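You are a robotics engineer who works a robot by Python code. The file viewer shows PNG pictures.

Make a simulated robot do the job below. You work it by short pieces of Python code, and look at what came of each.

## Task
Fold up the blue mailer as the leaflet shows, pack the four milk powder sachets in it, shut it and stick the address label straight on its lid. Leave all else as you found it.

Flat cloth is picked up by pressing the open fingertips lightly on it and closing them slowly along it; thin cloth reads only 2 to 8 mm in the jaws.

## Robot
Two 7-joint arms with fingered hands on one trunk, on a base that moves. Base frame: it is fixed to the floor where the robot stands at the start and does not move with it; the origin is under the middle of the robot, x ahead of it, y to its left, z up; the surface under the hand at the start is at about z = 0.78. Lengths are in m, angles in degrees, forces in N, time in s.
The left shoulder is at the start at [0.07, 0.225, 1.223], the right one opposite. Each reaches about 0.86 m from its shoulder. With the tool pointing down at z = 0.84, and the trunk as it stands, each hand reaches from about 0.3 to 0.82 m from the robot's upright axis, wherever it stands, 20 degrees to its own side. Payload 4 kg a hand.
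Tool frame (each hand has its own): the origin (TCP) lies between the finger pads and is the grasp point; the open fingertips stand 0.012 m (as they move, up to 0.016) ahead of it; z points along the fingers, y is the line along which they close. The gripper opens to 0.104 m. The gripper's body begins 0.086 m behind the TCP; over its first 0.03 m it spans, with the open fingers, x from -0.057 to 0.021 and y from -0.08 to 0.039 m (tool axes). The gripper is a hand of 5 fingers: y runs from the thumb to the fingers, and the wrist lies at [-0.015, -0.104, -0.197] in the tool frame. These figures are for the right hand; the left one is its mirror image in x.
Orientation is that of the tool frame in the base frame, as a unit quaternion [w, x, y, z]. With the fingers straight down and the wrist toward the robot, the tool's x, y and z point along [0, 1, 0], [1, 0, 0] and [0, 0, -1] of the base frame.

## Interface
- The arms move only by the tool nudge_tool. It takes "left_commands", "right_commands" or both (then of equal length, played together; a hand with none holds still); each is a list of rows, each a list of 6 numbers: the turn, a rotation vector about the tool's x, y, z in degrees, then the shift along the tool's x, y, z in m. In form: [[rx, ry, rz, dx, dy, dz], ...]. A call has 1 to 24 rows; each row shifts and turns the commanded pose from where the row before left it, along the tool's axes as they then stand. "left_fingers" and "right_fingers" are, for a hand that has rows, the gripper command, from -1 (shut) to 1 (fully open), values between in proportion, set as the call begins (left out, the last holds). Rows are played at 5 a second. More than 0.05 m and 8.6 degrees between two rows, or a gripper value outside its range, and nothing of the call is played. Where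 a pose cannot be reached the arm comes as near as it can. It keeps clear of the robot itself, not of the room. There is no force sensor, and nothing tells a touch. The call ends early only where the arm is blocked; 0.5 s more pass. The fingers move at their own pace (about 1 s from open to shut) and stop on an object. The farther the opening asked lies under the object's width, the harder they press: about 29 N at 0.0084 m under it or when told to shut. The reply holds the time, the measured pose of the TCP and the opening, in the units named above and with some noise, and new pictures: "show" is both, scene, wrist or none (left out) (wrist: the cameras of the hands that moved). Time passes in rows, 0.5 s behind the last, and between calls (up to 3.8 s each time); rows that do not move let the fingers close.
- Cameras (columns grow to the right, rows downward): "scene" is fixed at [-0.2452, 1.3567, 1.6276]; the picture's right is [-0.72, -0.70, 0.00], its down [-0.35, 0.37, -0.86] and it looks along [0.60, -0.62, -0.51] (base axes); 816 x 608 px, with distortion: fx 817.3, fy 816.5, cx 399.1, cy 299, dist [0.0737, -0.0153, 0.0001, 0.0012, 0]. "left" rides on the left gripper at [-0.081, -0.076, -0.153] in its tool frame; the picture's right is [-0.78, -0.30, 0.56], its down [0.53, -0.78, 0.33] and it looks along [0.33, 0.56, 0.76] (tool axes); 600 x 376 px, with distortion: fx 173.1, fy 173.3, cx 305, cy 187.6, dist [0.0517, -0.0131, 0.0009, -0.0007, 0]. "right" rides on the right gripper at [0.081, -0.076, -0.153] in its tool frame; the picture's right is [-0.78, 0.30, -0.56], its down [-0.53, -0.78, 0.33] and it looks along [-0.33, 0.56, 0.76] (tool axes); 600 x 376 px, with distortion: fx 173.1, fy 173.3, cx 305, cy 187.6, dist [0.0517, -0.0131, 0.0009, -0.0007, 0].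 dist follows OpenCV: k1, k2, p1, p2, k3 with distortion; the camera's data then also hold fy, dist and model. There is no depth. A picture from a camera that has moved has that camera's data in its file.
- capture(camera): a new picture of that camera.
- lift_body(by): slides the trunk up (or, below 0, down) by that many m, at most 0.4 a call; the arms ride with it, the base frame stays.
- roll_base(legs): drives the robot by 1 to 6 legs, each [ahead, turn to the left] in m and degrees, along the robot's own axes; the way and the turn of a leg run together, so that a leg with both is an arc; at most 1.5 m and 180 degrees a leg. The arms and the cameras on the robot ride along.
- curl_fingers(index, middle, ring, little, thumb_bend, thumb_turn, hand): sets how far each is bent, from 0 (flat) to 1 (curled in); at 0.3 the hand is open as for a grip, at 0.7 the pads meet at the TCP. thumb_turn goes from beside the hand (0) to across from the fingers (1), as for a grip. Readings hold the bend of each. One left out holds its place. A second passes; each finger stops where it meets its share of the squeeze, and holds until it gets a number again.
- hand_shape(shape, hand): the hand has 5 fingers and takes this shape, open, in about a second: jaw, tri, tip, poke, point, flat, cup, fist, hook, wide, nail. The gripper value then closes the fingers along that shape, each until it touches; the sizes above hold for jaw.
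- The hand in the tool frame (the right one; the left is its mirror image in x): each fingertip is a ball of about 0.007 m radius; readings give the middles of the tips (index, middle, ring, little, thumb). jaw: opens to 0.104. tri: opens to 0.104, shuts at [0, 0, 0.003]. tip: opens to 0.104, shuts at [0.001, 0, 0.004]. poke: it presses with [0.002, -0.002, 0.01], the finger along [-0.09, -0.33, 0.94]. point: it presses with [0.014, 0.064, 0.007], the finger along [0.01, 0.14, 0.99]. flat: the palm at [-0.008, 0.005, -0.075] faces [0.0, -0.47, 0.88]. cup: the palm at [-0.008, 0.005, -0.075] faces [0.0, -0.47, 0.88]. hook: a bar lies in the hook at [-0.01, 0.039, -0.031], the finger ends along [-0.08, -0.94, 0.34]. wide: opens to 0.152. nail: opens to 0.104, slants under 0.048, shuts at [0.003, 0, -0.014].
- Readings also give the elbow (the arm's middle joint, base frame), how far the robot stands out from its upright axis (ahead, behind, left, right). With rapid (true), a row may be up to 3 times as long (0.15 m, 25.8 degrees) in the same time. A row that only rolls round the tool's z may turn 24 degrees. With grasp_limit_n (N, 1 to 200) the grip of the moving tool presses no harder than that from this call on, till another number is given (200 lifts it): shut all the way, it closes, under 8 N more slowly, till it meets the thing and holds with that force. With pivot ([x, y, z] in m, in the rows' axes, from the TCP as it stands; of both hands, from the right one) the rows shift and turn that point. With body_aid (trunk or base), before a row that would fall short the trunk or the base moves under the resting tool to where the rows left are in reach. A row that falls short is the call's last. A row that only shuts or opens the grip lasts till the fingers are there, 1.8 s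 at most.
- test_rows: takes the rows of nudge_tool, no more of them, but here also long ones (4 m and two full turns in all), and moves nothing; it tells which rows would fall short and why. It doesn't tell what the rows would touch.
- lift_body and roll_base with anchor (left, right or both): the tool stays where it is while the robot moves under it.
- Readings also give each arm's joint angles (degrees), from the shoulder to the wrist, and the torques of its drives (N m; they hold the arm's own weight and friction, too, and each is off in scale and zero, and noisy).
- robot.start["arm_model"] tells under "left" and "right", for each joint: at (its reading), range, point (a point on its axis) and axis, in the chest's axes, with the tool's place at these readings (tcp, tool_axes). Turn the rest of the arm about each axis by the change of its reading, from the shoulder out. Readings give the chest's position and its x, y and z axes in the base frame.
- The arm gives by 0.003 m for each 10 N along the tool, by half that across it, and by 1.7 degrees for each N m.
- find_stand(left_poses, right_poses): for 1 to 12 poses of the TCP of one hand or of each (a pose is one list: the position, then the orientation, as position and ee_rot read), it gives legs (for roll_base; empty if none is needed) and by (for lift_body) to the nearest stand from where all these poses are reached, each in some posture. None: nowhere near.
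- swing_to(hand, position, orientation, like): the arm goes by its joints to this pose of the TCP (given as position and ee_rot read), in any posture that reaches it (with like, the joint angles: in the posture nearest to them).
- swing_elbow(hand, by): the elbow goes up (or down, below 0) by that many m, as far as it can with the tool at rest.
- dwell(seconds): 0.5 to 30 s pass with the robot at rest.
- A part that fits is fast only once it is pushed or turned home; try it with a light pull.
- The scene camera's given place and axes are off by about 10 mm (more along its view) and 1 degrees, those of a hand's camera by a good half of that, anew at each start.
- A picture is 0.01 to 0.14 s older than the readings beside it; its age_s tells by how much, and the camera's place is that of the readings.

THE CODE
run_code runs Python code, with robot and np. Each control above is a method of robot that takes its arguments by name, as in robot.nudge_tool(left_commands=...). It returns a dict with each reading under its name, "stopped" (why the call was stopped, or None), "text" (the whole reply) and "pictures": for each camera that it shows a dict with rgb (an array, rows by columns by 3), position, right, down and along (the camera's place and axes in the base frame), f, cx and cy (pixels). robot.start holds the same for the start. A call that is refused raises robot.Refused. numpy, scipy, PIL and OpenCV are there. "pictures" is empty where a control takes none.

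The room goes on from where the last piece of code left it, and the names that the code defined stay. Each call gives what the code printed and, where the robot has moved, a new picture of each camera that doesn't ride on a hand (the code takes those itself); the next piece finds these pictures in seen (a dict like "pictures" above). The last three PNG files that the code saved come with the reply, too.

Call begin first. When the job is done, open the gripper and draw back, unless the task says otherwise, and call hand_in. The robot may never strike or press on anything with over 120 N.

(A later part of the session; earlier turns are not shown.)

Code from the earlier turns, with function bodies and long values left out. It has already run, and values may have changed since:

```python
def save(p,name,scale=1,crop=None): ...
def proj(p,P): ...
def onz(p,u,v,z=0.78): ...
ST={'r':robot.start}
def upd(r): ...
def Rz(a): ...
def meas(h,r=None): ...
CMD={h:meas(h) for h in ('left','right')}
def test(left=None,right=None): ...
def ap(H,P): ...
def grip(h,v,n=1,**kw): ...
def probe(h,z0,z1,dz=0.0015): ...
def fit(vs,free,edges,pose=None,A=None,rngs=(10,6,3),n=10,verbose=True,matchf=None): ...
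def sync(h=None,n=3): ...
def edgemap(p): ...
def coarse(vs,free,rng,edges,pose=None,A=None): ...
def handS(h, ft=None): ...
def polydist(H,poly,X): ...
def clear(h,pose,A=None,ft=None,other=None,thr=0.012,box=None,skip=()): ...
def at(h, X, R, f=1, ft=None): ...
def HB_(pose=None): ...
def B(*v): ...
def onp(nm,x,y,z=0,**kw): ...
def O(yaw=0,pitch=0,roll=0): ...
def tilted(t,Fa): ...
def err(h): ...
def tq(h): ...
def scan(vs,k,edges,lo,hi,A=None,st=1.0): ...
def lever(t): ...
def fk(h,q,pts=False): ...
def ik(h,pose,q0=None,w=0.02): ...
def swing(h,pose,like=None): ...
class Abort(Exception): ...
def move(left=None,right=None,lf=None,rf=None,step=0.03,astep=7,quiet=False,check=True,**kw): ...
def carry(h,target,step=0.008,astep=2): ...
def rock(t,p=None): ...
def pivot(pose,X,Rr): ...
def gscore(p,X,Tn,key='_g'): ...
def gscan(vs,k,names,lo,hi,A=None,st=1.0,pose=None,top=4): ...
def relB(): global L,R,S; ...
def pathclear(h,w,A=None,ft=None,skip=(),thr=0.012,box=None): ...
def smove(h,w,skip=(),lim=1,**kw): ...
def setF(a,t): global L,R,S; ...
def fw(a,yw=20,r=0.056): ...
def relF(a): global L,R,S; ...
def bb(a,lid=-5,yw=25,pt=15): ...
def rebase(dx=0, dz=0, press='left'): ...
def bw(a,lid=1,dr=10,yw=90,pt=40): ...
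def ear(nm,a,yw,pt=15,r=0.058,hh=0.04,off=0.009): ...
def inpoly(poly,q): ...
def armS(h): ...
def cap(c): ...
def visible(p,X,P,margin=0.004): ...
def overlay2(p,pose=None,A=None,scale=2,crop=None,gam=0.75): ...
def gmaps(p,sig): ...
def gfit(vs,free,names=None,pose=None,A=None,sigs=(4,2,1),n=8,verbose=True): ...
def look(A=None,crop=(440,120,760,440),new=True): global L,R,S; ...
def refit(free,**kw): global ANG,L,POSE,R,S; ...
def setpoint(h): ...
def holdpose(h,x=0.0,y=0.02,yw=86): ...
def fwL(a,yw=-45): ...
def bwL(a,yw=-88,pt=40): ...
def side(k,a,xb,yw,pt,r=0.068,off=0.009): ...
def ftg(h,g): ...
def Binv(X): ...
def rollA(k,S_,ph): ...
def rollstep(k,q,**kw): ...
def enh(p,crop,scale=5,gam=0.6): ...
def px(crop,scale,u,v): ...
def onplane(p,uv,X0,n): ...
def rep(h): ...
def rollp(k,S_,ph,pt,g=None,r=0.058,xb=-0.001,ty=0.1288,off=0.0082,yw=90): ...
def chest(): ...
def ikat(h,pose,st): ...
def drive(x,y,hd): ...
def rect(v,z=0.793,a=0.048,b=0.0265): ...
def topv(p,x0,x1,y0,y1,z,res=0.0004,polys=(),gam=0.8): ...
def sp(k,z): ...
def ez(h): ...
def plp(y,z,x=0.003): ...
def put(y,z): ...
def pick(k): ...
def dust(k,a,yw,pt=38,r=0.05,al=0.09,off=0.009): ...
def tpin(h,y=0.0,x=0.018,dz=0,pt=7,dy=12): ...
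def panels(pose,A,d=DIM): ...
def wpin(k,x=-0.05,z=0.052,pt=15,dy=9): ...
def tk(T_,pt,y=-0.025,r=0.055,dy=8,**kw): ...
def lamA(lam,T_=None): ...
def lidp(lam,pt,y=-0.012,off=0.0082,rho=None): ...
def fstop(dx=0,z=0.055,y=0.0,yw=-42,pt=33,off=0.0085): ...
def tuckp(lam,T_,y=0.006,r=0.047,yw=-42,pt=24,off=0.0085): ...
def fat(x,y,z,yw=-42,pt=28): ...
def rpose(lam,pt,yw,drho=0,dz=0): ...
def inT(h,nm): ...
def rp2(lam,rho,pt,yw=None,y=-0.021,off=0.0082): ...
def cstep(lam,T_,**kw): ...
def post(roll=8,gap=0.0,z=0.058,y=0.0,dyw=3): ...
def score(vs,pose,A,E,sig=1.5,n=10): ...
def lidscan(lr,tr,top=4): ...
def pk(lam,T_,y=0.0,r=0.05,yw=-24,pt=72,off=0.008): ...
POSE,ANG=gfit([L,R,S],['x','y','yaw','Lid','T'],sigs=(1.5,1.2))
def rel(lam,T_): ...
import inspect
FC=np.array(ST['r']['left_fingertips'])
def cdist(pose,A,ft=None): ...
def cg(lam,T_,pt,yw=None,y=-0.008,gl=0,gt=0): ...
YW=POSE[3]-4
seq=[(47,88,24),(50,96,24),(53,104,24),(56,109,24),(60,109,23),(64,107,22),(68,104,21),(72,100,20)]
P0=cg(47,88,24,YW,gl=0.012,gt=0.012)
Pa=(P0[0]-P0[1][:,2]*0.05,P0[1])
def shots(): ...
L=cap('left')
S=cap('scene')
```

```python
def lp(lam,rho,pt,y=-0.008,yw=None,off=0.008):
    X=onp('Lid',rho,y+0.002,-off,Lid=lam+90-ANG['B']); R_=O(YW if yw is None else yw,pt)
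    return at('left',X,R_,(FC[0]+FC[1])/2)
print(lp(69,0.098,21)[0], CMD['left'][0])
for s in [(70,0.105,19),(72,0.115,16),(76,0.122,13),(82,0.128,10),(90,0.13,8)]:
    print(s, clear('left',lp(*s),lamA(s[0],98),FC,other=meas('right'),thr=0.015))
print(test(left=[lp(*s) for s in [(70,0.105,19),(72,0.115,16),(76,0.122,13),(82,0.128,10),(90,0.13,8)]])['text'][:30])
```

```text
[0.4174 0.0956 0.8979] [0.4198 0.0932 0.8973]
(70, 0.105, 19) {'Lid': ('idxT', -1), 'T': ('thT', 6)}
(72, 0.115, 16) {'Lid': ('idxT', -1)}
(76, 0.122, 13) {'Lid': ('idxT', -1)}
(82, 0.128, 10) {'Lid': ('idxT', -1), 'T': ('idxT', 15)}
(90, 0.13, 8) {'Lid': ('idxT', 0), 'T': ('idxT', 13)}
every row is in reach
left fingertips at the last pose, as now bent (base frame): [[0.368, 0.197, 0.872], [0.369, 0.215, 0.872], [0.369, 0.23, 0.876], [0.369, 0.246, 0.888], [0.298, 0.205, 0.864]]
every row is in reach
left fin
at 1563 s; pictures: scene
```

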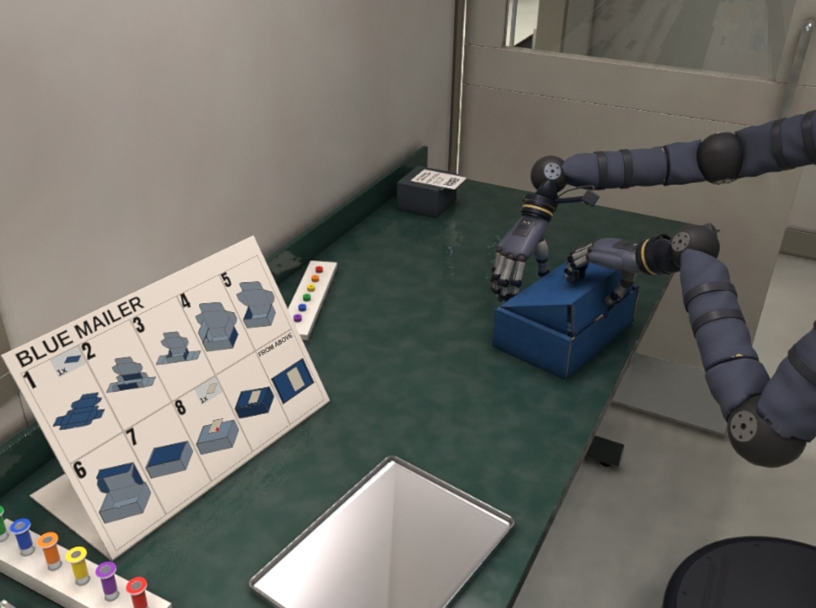

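```python
move(left=[lp(69,0.102,17,y=-0.010),lp(70,0.107,13,y=-0.010),lp(73,0.109,10,y=-0.010),lp(77,0.11,8,y=-0.010)],step=0.004,astep=2.5)
L=cap('left');R=cap('right');S=cap('scene')
lidscan(np.arange(64,82,1),np.arange(90,112,1.5),top=6)
print('edge',Binv(onp('T',0.074,0,0)).round(4))
shots(); print(np.array(ST['r']['left_fingertips']).round(4))
```

```text
left at [0.4002 0.098  0.8958] err [0.6 0.2 0.3] ang 0.5 w 0.0532 J [26, 13, -49, 116, 4, -85, 35]
[(156, 79.0, 91.5), (156, 79.0, 90.0), (153, 79.0, 93.0), (151, 78.0, 90.0), (151, 80.0, 90.0), (150, 78.0, 91.5)]
edge [[-0.0826  0.      0.0348]]
[[-0.0055  0.0343  0.0039]
 [ 0.011   0.0341  0.0045]
 [ 0.0267  0.0349  0.0002]
 [ 0.0425  0.037  -0.0119]
 [ 0.0005 -0.0355  0.0028]]
at 1566 s; pictures: scene, a.png, c.png
```

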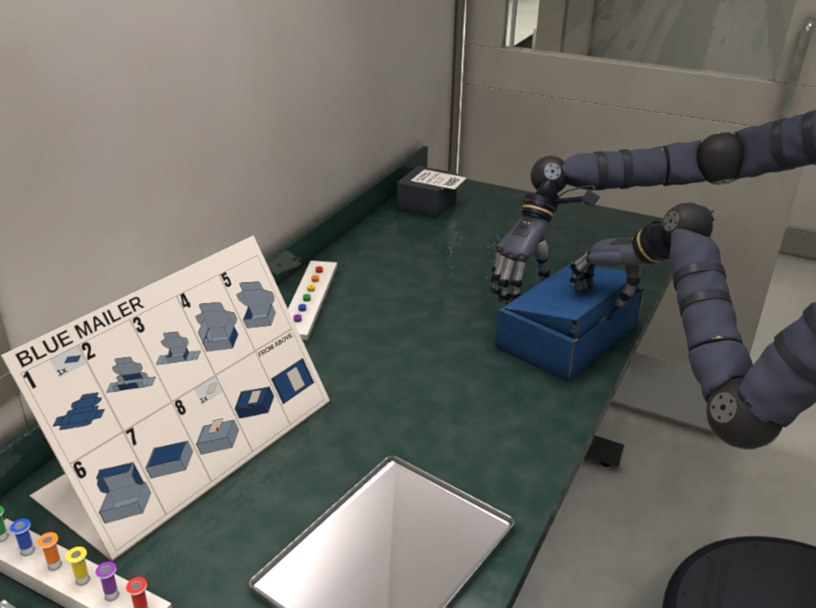

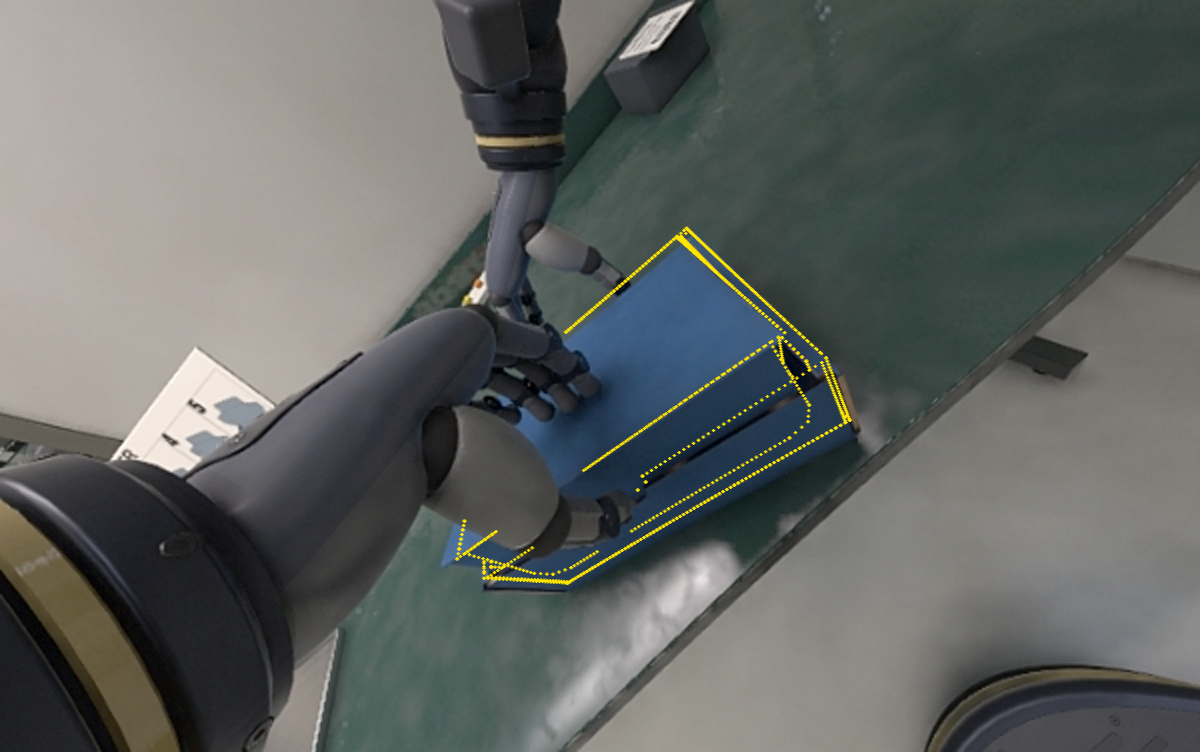

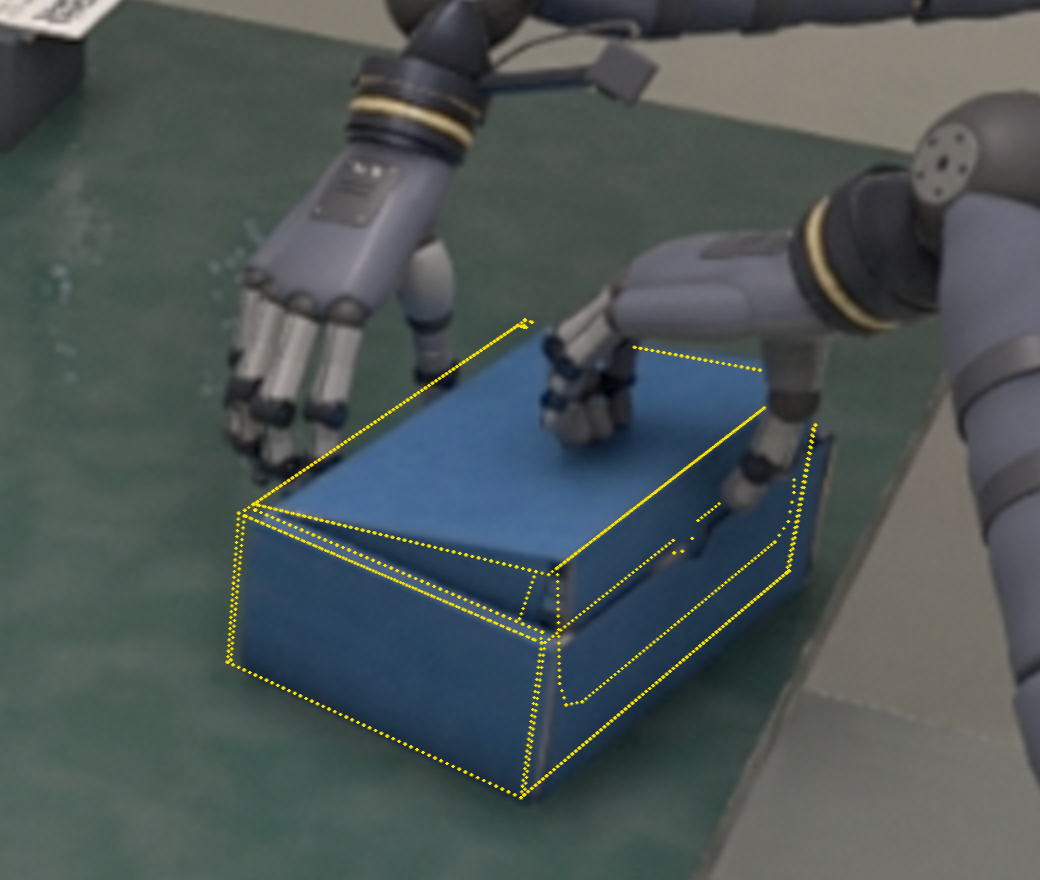

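```python
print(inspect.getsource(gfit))
POSE=POSE+np.r_[Rz(POSE[3])@np.array([-0.009,0,0]),0]
ANG.update(Lid=76,T=99)
refit(['x','y','yaw','Lid','F'])
print(POSE,ANG); shots()
```

```text
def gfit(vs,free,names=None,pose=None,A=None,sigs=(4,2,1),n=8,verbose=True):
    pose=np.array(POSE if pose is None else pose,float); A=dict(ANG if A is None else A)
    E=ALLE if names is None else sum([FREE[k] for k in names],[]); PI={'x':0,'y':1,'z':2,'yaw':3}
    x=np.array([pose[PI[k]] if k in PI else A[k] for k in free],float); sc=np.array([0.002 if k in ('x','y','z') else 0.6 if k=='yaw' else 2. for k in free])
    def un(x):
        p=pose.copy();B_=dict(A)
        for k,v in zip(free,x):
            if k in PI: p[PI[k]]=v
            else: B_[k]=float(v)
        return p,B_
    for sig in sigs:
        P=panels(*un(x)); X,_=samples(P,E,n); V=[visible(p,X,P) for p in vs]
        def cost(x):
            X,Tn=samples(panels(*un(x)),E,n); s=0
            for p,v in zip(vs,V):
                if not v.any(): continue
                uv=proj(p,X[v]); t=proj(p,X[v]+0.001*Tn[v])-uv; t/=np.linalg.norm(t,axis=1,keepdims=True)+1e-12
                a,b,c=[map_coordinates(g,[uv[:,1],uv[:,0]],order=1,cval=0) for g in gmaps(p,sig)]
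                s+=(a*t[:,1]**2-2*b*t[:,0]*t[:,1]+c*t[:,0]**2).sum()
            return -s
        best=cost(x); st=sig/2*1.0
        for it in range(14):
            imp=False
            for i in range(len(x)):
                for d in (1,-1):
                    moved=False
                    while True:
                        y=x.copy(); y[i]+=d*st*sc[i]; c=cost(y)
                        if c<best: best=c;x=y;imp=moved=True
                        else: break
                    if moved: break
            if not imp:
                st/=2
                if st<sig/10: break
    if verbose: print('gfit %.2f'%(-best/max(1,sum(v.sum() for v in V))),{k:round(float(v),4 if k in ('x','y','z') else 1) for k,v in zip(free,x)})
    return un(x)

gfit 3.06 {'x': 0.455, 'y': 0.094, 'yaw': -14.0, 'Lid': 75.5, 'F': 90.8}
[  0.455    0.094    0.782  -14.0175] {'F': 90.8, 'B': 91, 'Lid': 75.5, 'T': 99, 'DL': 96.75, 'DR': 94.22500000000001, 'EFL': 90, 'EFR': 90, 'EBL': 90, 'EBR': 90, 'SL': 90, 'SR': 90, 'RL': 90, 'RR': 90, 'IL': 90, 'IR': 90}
at 1566 s; pictures: a.png, c.png
```

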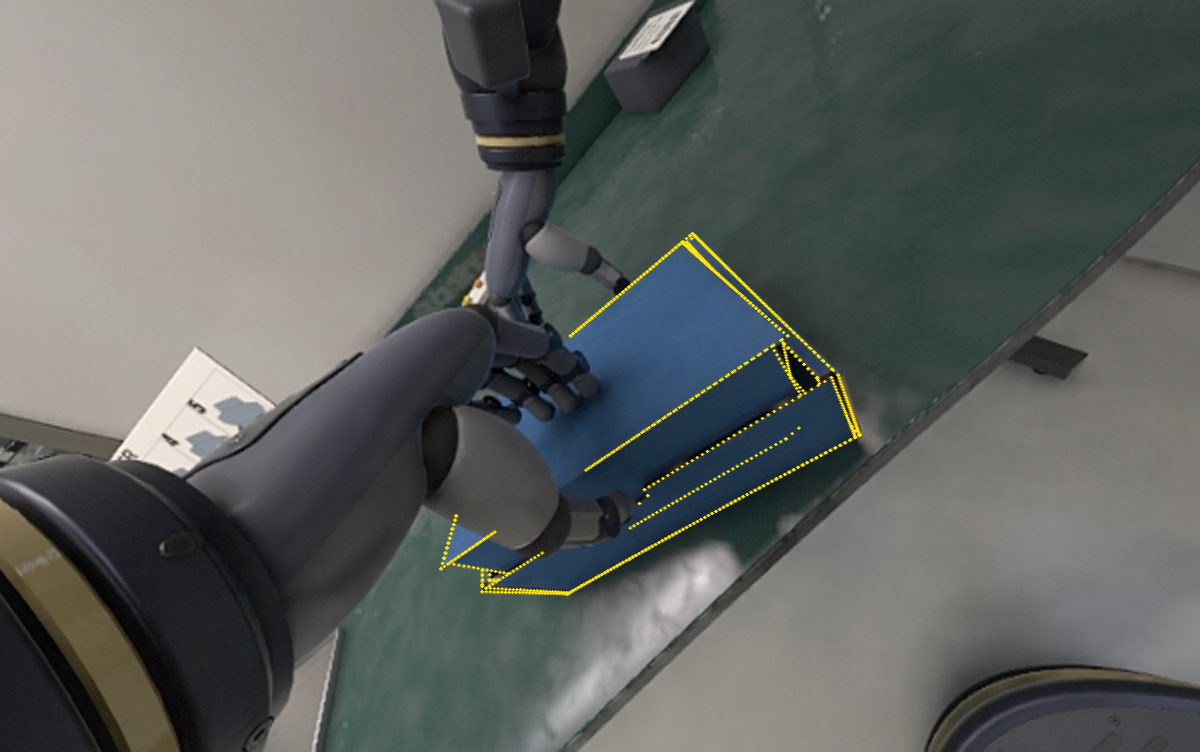

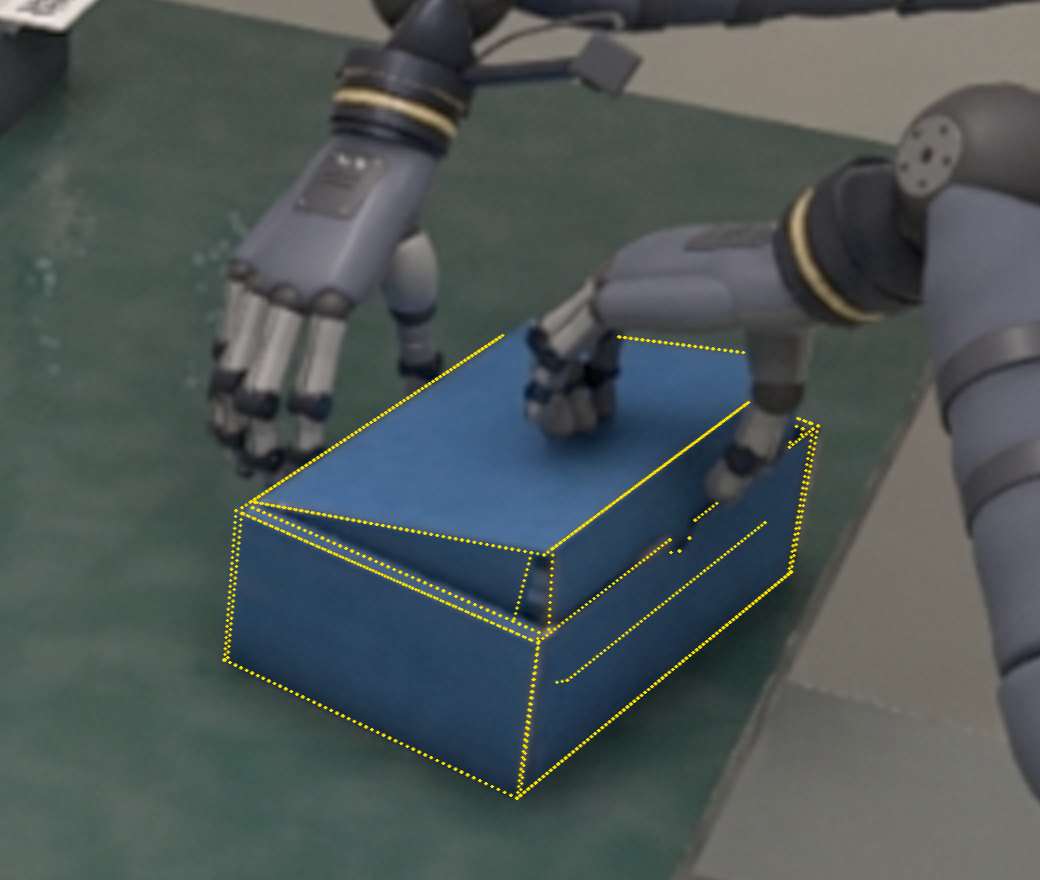

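```python
Hl=panels(POSE,ANG)['Lid'][0]
p,R_=CMD['left']; q=ap(np.linalg.inv(Hl),[p+R_@((FC[0]+FC[1])/2)])[0]; print(q)
rho0,y0=q[0],q[1]-0.002
move(left=[lp(80,rho0,8,y=y0),lp(84,rho0,8,y=y0),lp(88,rho0,8,y=y0)],step=0.003)
ANG.update(Lid=86,T=93)
refit(['x','y','yaw','Lid','F'])
print(POSE,ANG); shots(); print(np.array(ST['r']['left_fingertips']).round(4))
```

```text
[ 0.1015 -0.0091 -0.0091]
left at [0.3946 0.0986 0.8759] err [-0.5 -0.3  1.4] ang 0.4 w 0.0532 J [23, 14, -50, 116, 2, -82, 36]
gfit 3.24 {'x': 0.455, 'y': 0.0943, 'yaw': -14.0, 'Lid': 87.0, 'F': 95.0}
[  0.455    0.0943   0.782  -14.0175] {'F': 95.05, 'B': 91, 'Lid': 87.0, 'T': 93, 'DL': 96.75, 'DR': 94.22500000000001, 'EFL': 90, 'EFR': 90, 'EBL': 90, 'EBR': 90, 'SL': 90, 'SR': 90, 'RL': 90, 'RR': 90, 'IL': 90, 'IR': 90}
[[-0.0055  0.0343  0.0039]
 [ 0.011   0.0341  0.0045]
 [ 0.0267  0.0349  0.0002]
 [ 0.0425  0.037  -0.0119]
 [ 0.0005 -0.0355  0.0028]]
at 1568 s; pictures: scene, a.png, c.png
```

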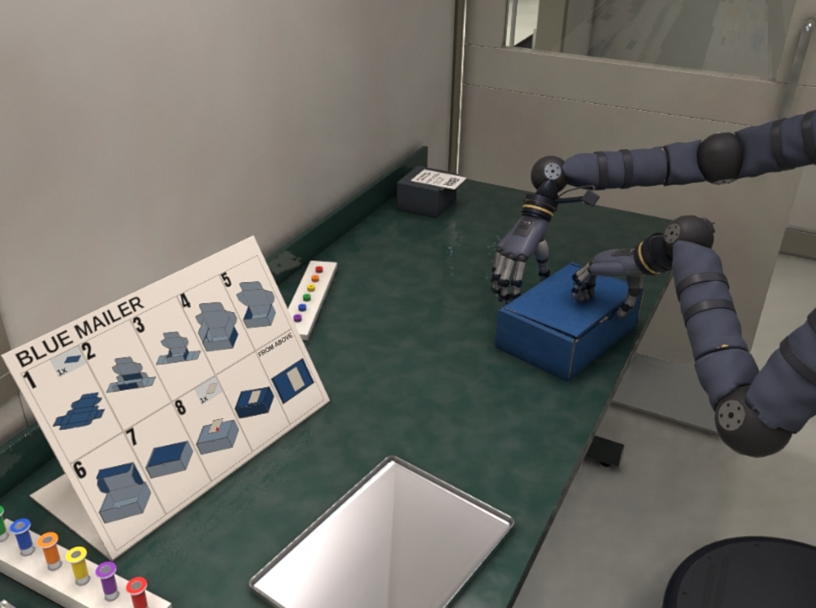

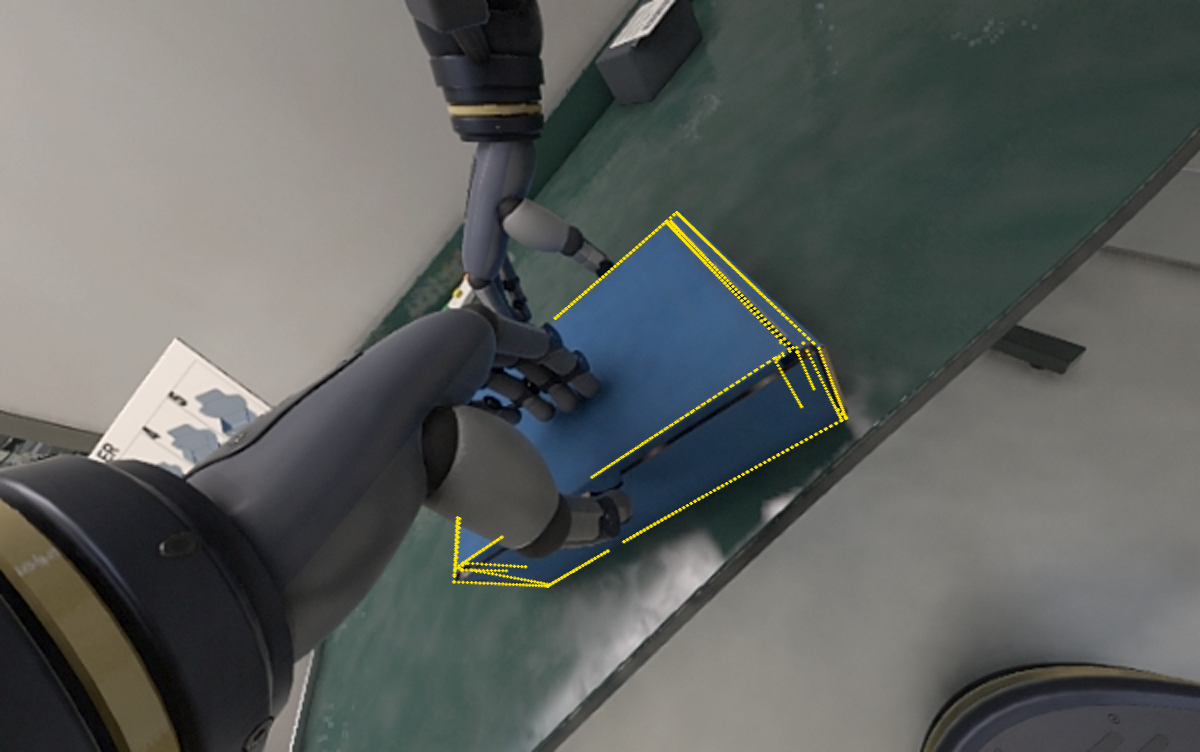

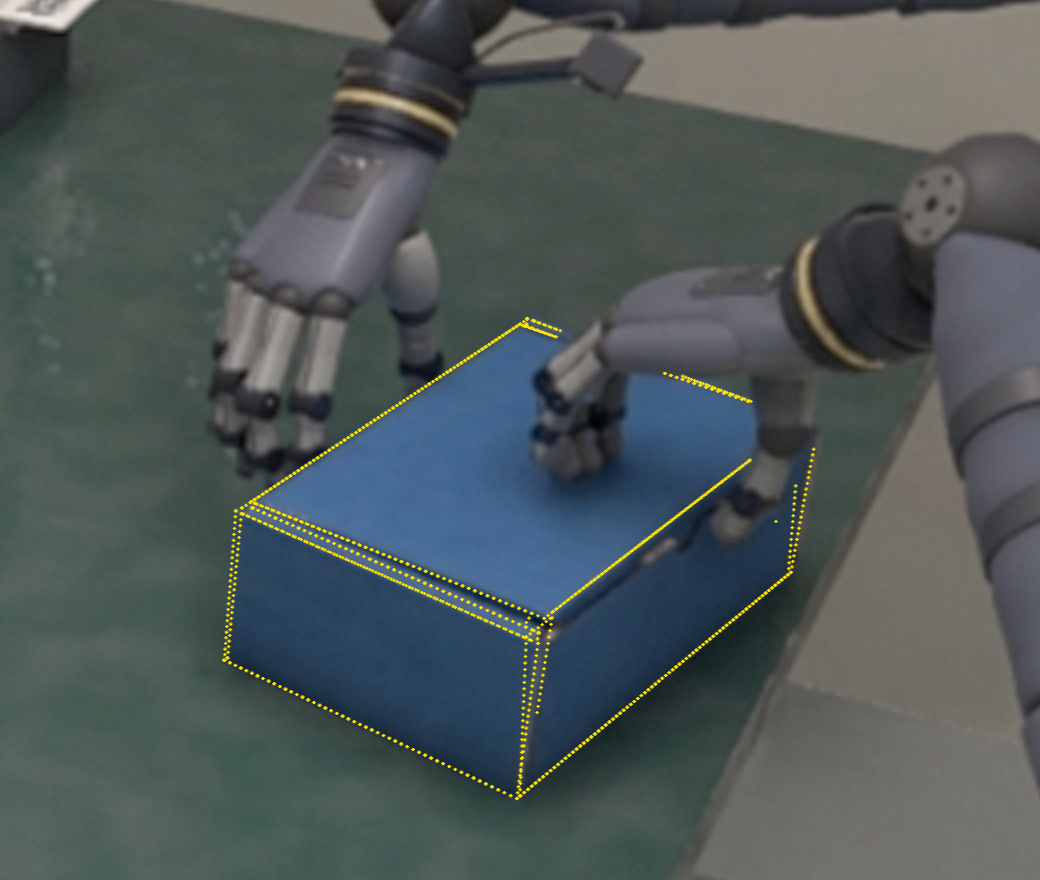

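```python
ANG['F']=90
for lam in (89.5,91,92.5):
    move(left=lp(lam,rho0,8,y=y0),step=0.002)
    print(lam,np.array(ST['r']['left_fingertips'])[:2].round(4).tolist(), np.round(tq('left'),1) if callable(tq) else '')
ANG.update(Lid=90,T=90)
refit(['x','y','yaw','Lid'])
save(enh(L,(200,80,480,320),4,0.75),'a.png'); uv=proj(S,np.array([B(0,0,0.05)]))[0]
save(enh(S,(int(uv[0]-110),int(uv[1]-90),int(uv[0]+110),int(uv[1]+80)),5,0.75),'c.png')
```

```text
left at [0.394  0.1    0.8728] err [-0.8  0.8  1. ] ang 0.5 w 0.0538 J [23, 14, -50, 115, 2, -81, 36]
89.5 [[-0.0055, 0.0343, 0.0039], [0.011, 0.0341, 0.0045]] [ 8.6 -1.1  3.8  4.6 -0.4  0.5  0. ]
left at [0.3952 0.0989 0.8697] err [ 0.5 -0.3  0.5] ang 0.4 w 0.0532 J [23, 14, -50, 115, 2, -81, 36]
91 [[-0.0055, 0.0343, 0.0039], [0.011, 0.0341, 0.0045]] [ 8.6 -1.2  3.6  4.9 -0.5  0.6  0. ]
left at [0.3962 0.1002 0.8669] err [1.6 0.9 0.4] ang 0.4 w 0.054 J [22, 14, -50, 115, 2, -80, 36]
92.5 [[-0.0055, 0.0343, 0.0039], [0.0113, 0.0362, 0.0036]] [ 8.8 -1.7  3.4  5.2 -0.6  0.6  0.1]
gfit 3.39 {'x': 0.4553, 'y': 0.0943, 'yaw': -14.2, 'Lid': 91.0}
at 1570 s; pictures: scene, a.png, c.png
```

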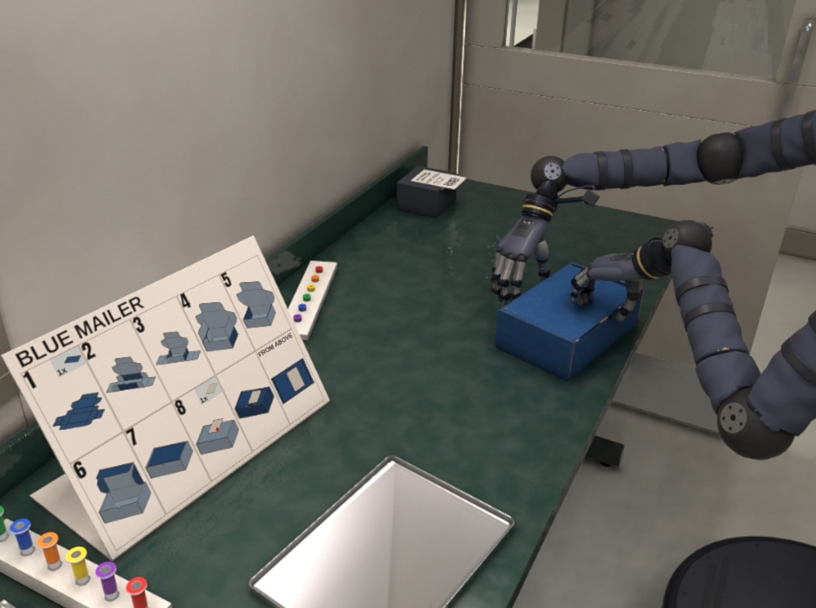

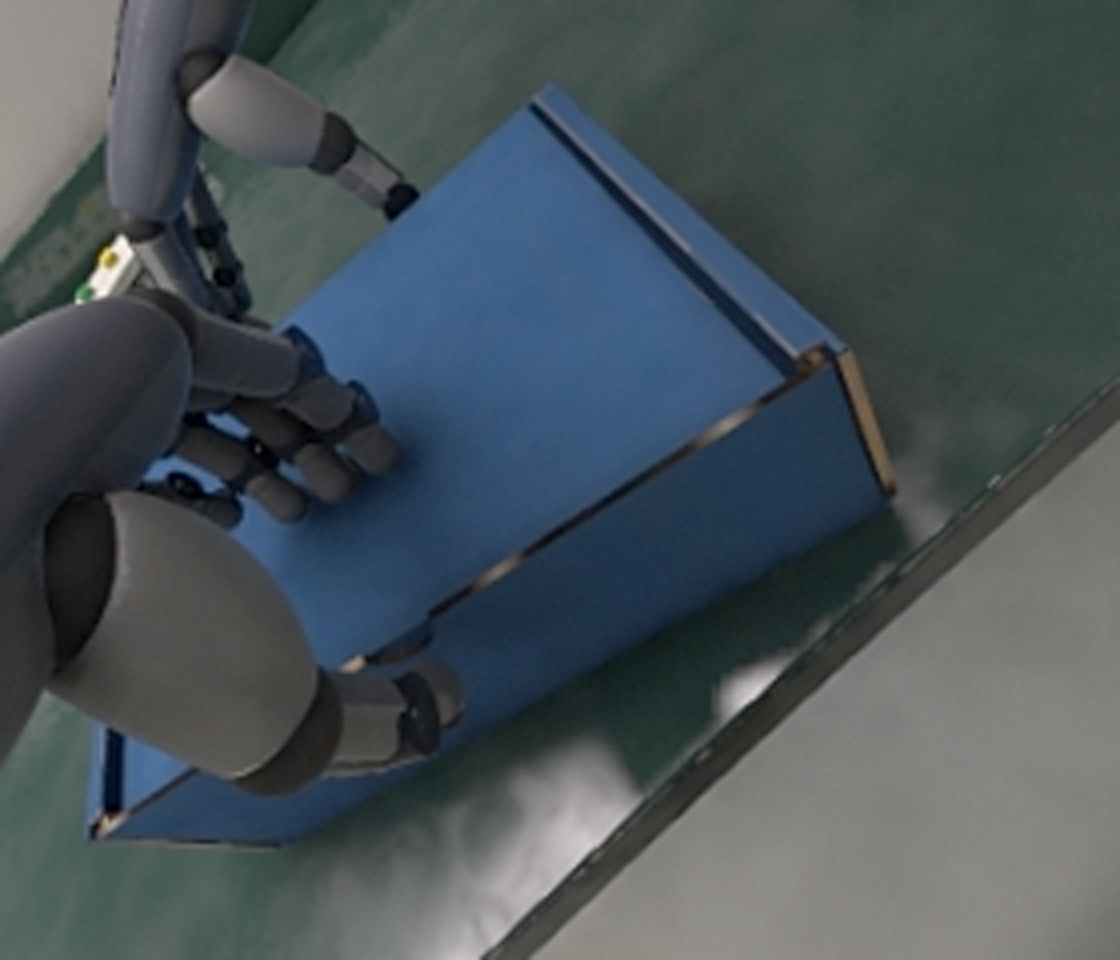

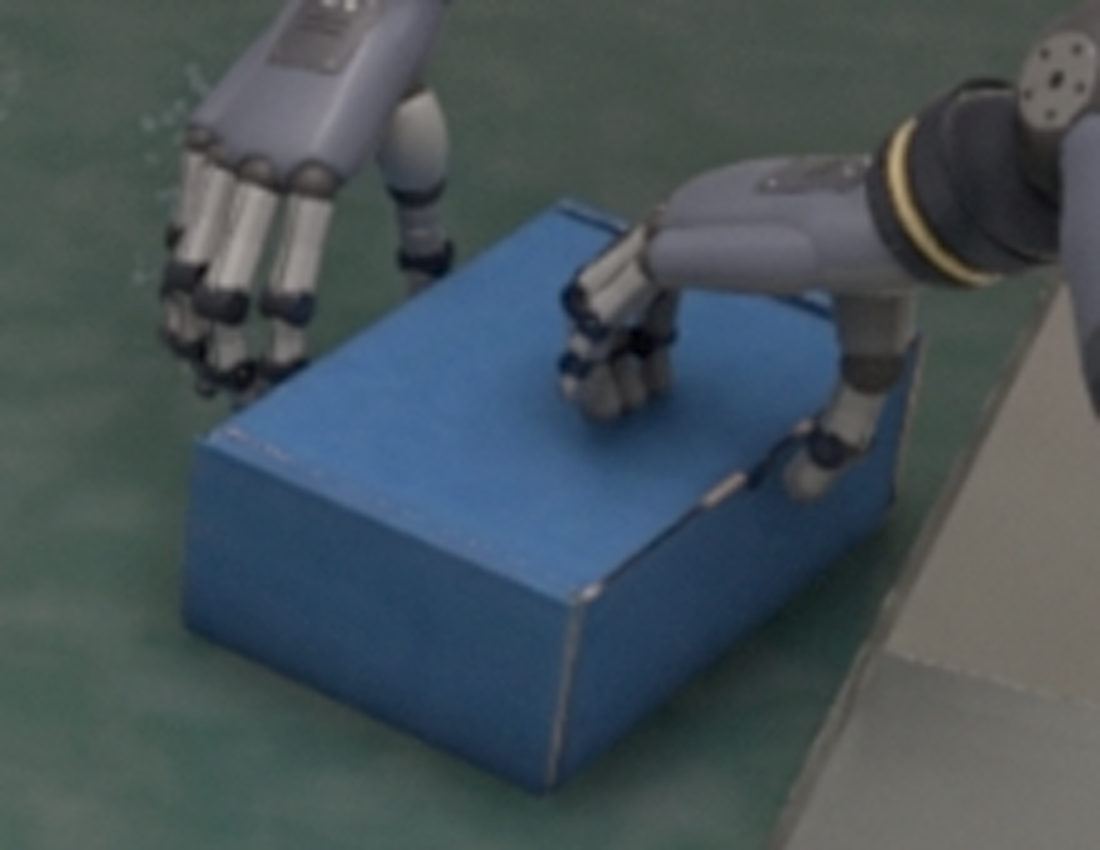

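```python
upd(robot.dwell(seconds=30)); 
Ss=[cap('scene') for i in range(8)]
upd(robot.dwell(seconds=30))
Sm=dict(Ss[0]); Sm['rgb']=np.mean([s['rgb'] for s in Ss],axis=0).astype(np.uint8)
save(enh(Sm,(180,320,335,480),7,1.0),'a.png'); save(enh(Sm,(385,155,480,225),11,0.8),'c.png')
```

```text
at 1630 s; pictures: scene, a.png, c.png
```

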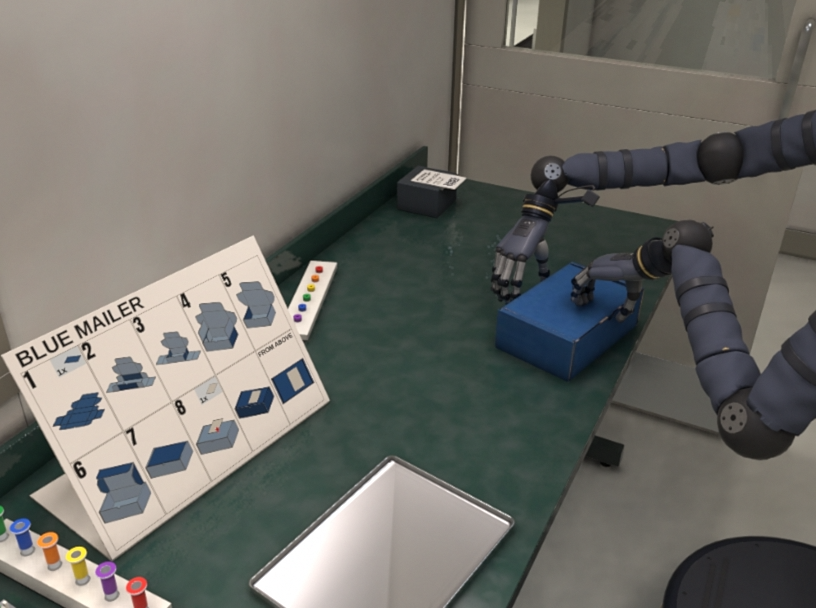

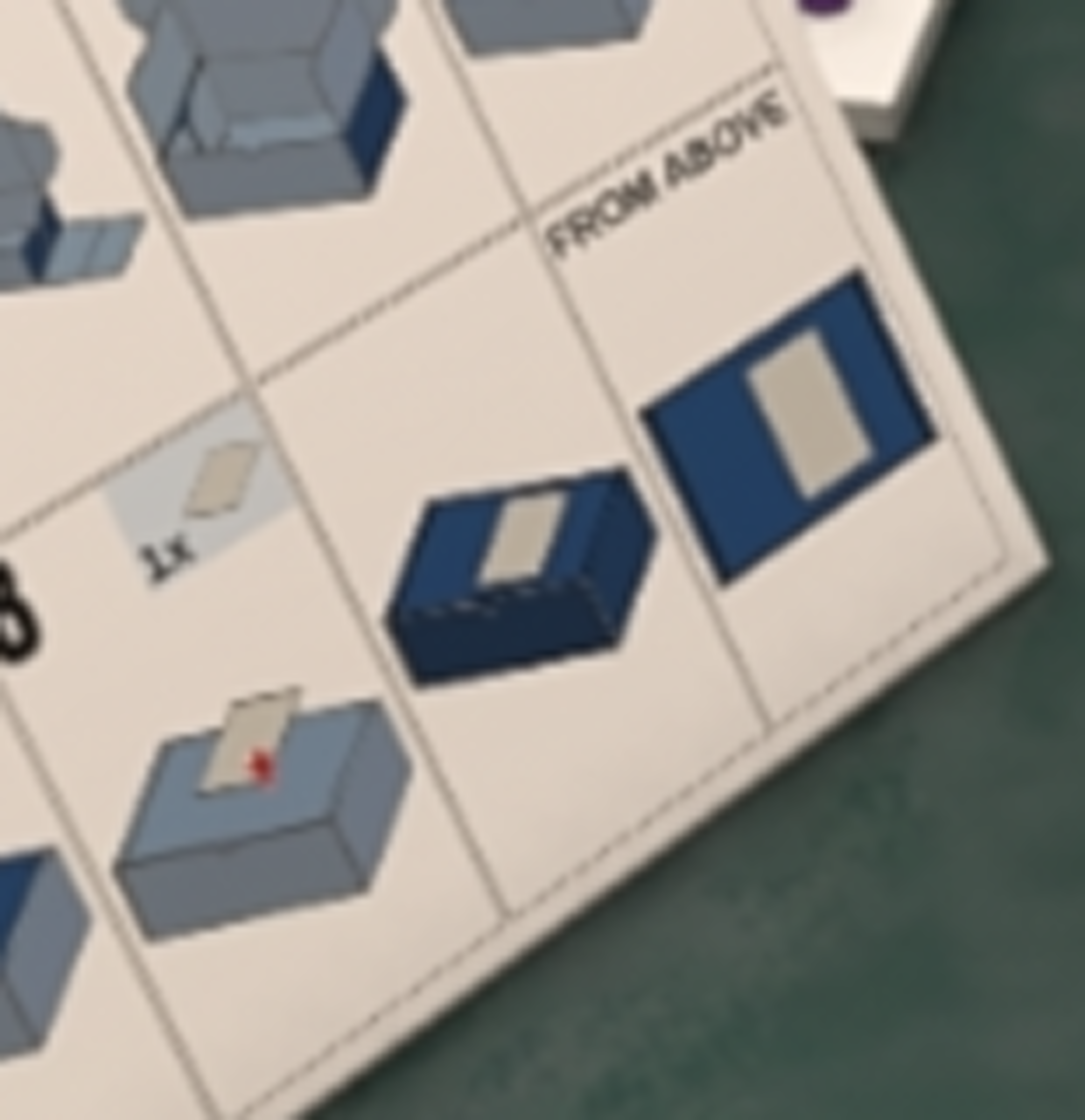

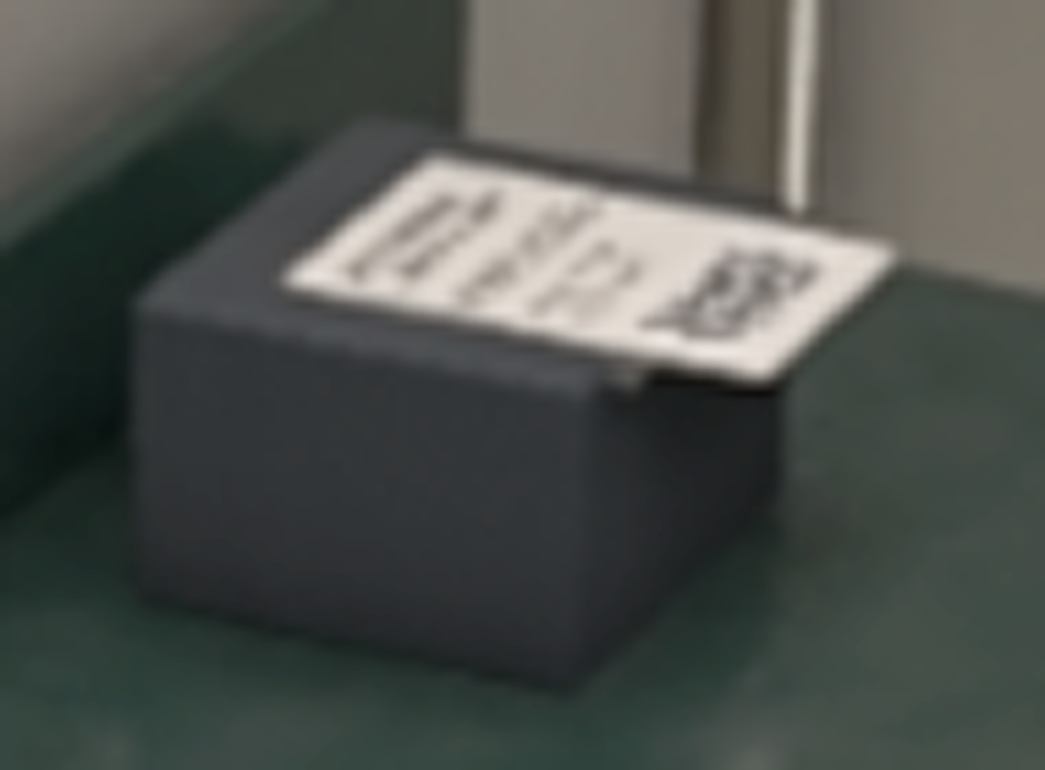

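```python
upd(robot.dwell(seconds=20))
p,R_=CMD['left']
move(left=[(p+[0,0,0.008],R_)],step=0.002)
move(left=[(p+[-0.005,0,0.04],R_)],step=0.008)
upd(robot.dwell(seconds=3))
refit(['x','y','yaw','Lid'])
def shots2():
    save(enh(L,(200,80,480,320),4,0.75),'a.png'); uv=proj(S,np.array([B(0,0,0.05)]))[0]
    save(enh(S,(int(uv[0]-110),int(uv[1]-90),int(uv[0]+110),int(uv[1]+80)),5,0.75),'c.png')
shots2()
```

```text
left at [0.3946 0.0992 0.8752] err [ 0.1 -0.1  0.7] ang 0.5 w 0.0542 J [23, 14, -50, 115, 2, -82, 36]
left at [0.39   0.0996 0.9061] err [ 0.5  0.3 -0.4] ang 0.5 w 0.0542 J [25, 12, -49, 119, 3, -88, 35]
gfit 3.35 {'x': 0.4553, 'y': 0.094, 'yaw': -14.2, 'Lid': 91.2}
at 1656 s; pictures: scene, a.png, c.png
```

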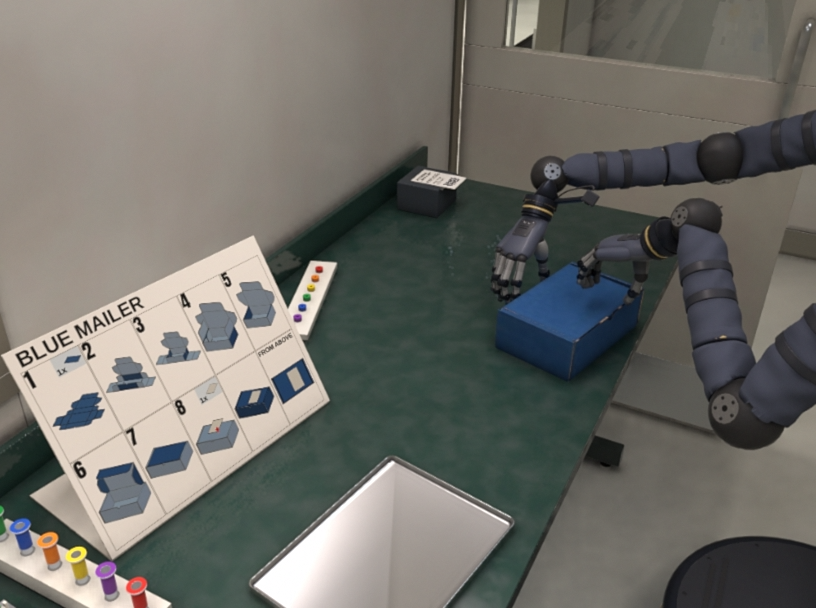

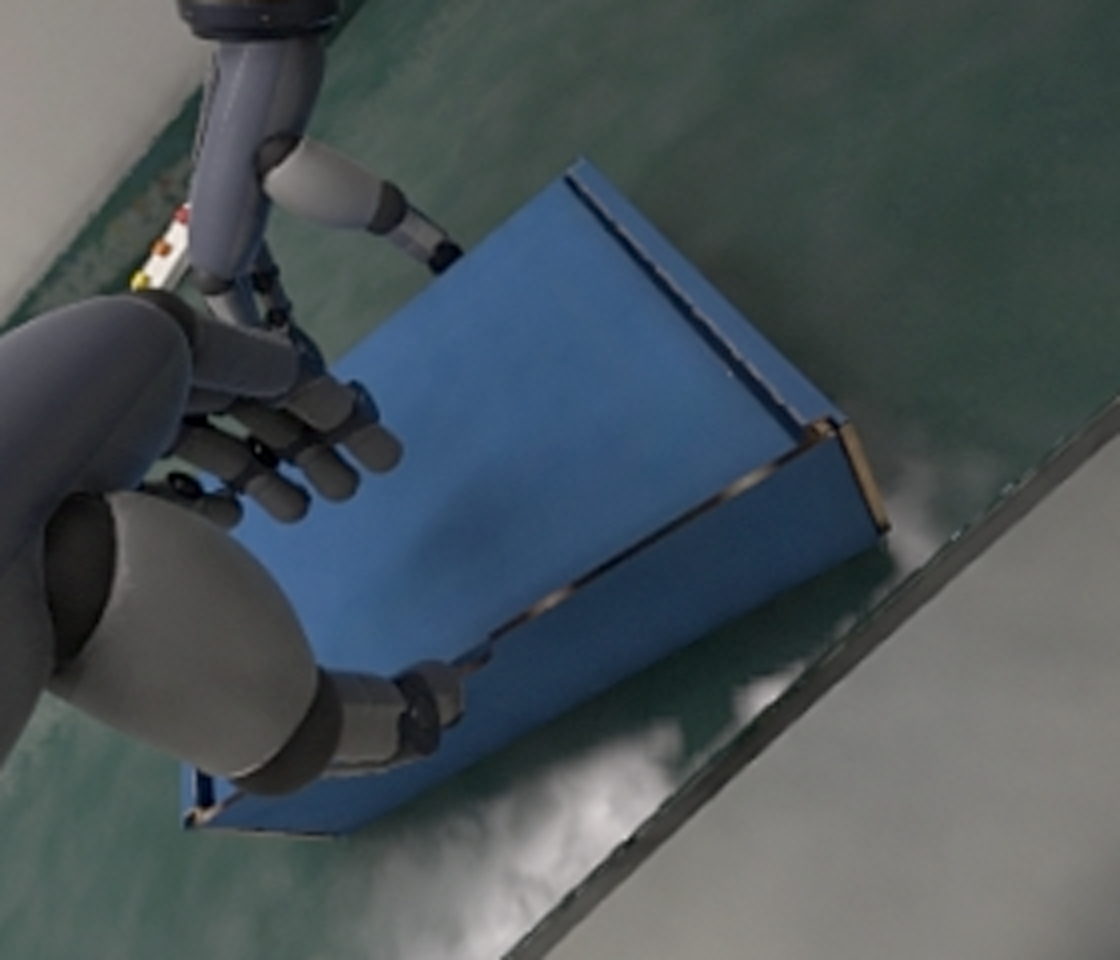

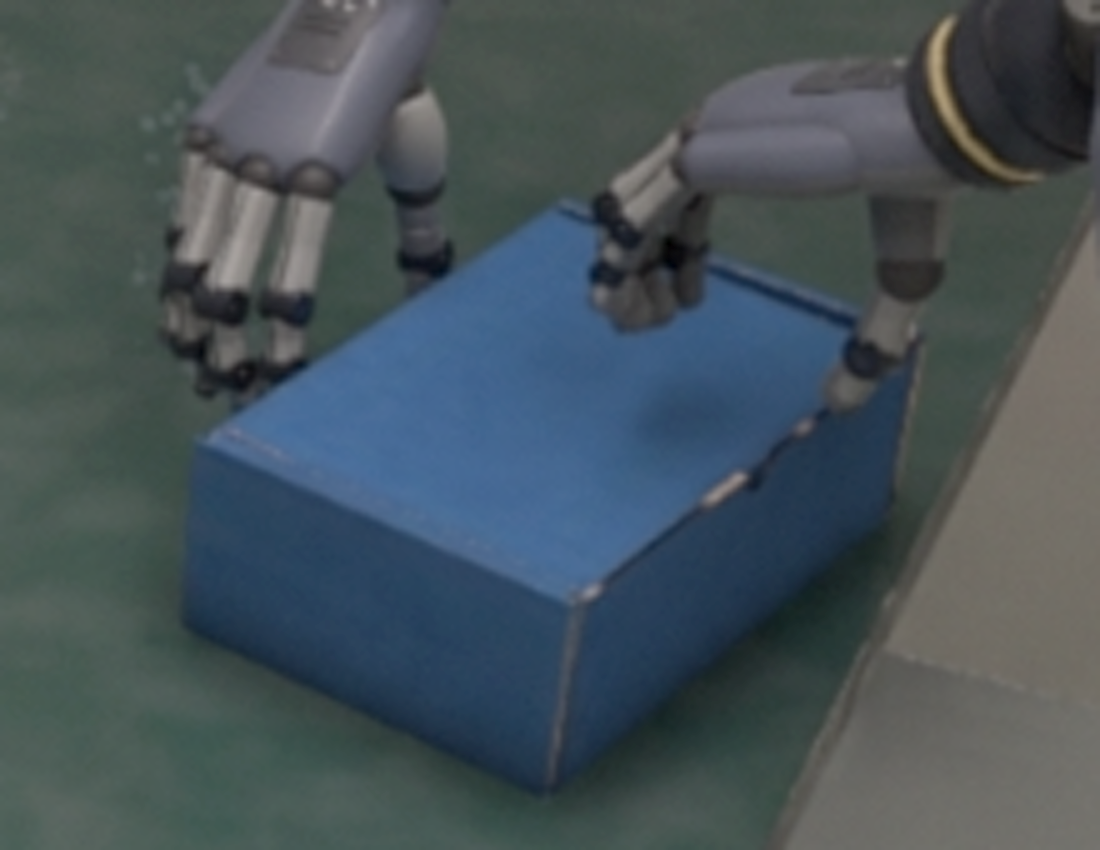

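```python
sync('right'); p,R_=CMD['right']
d=Rz(POSE[3])@np.array([1.,0,0])
smove('right',[(p+d*0.01,R_),(p+d*0.015+[0,0,0.13],R_)],lim=0)
print(chest())
S=cap('scene')
for nm,(u,v) in dict(blk_fl=(385+575/11,155+688/11),blk_bl=(385+140/11,155+600/11),blk_fr=(385+780/11,155+520/11)).items(): print(nm,onz(S,u,v,0.78))
```

```text
near {'B': ('idxT', 8, 0.0), 'Lid': ('th2', 9, 0.0)}
right at [0.5619 0.0622 0.9712] err [-1.2 -1.3  1.9] ang 0.1 w 0.0848 J [71, 16, -58, 53, 91, -77, -41]
[-0.0783  0.0949  1.221   1.8251]
blk_fl [ 0.8898 -0.2525  0.78  ]
blk_bl [ 0.9949 -0.2472  0.78  ]
blk_fr [ 0.8867 -0.3535  0.78  ]
at 1659 s; pictures: scene
```

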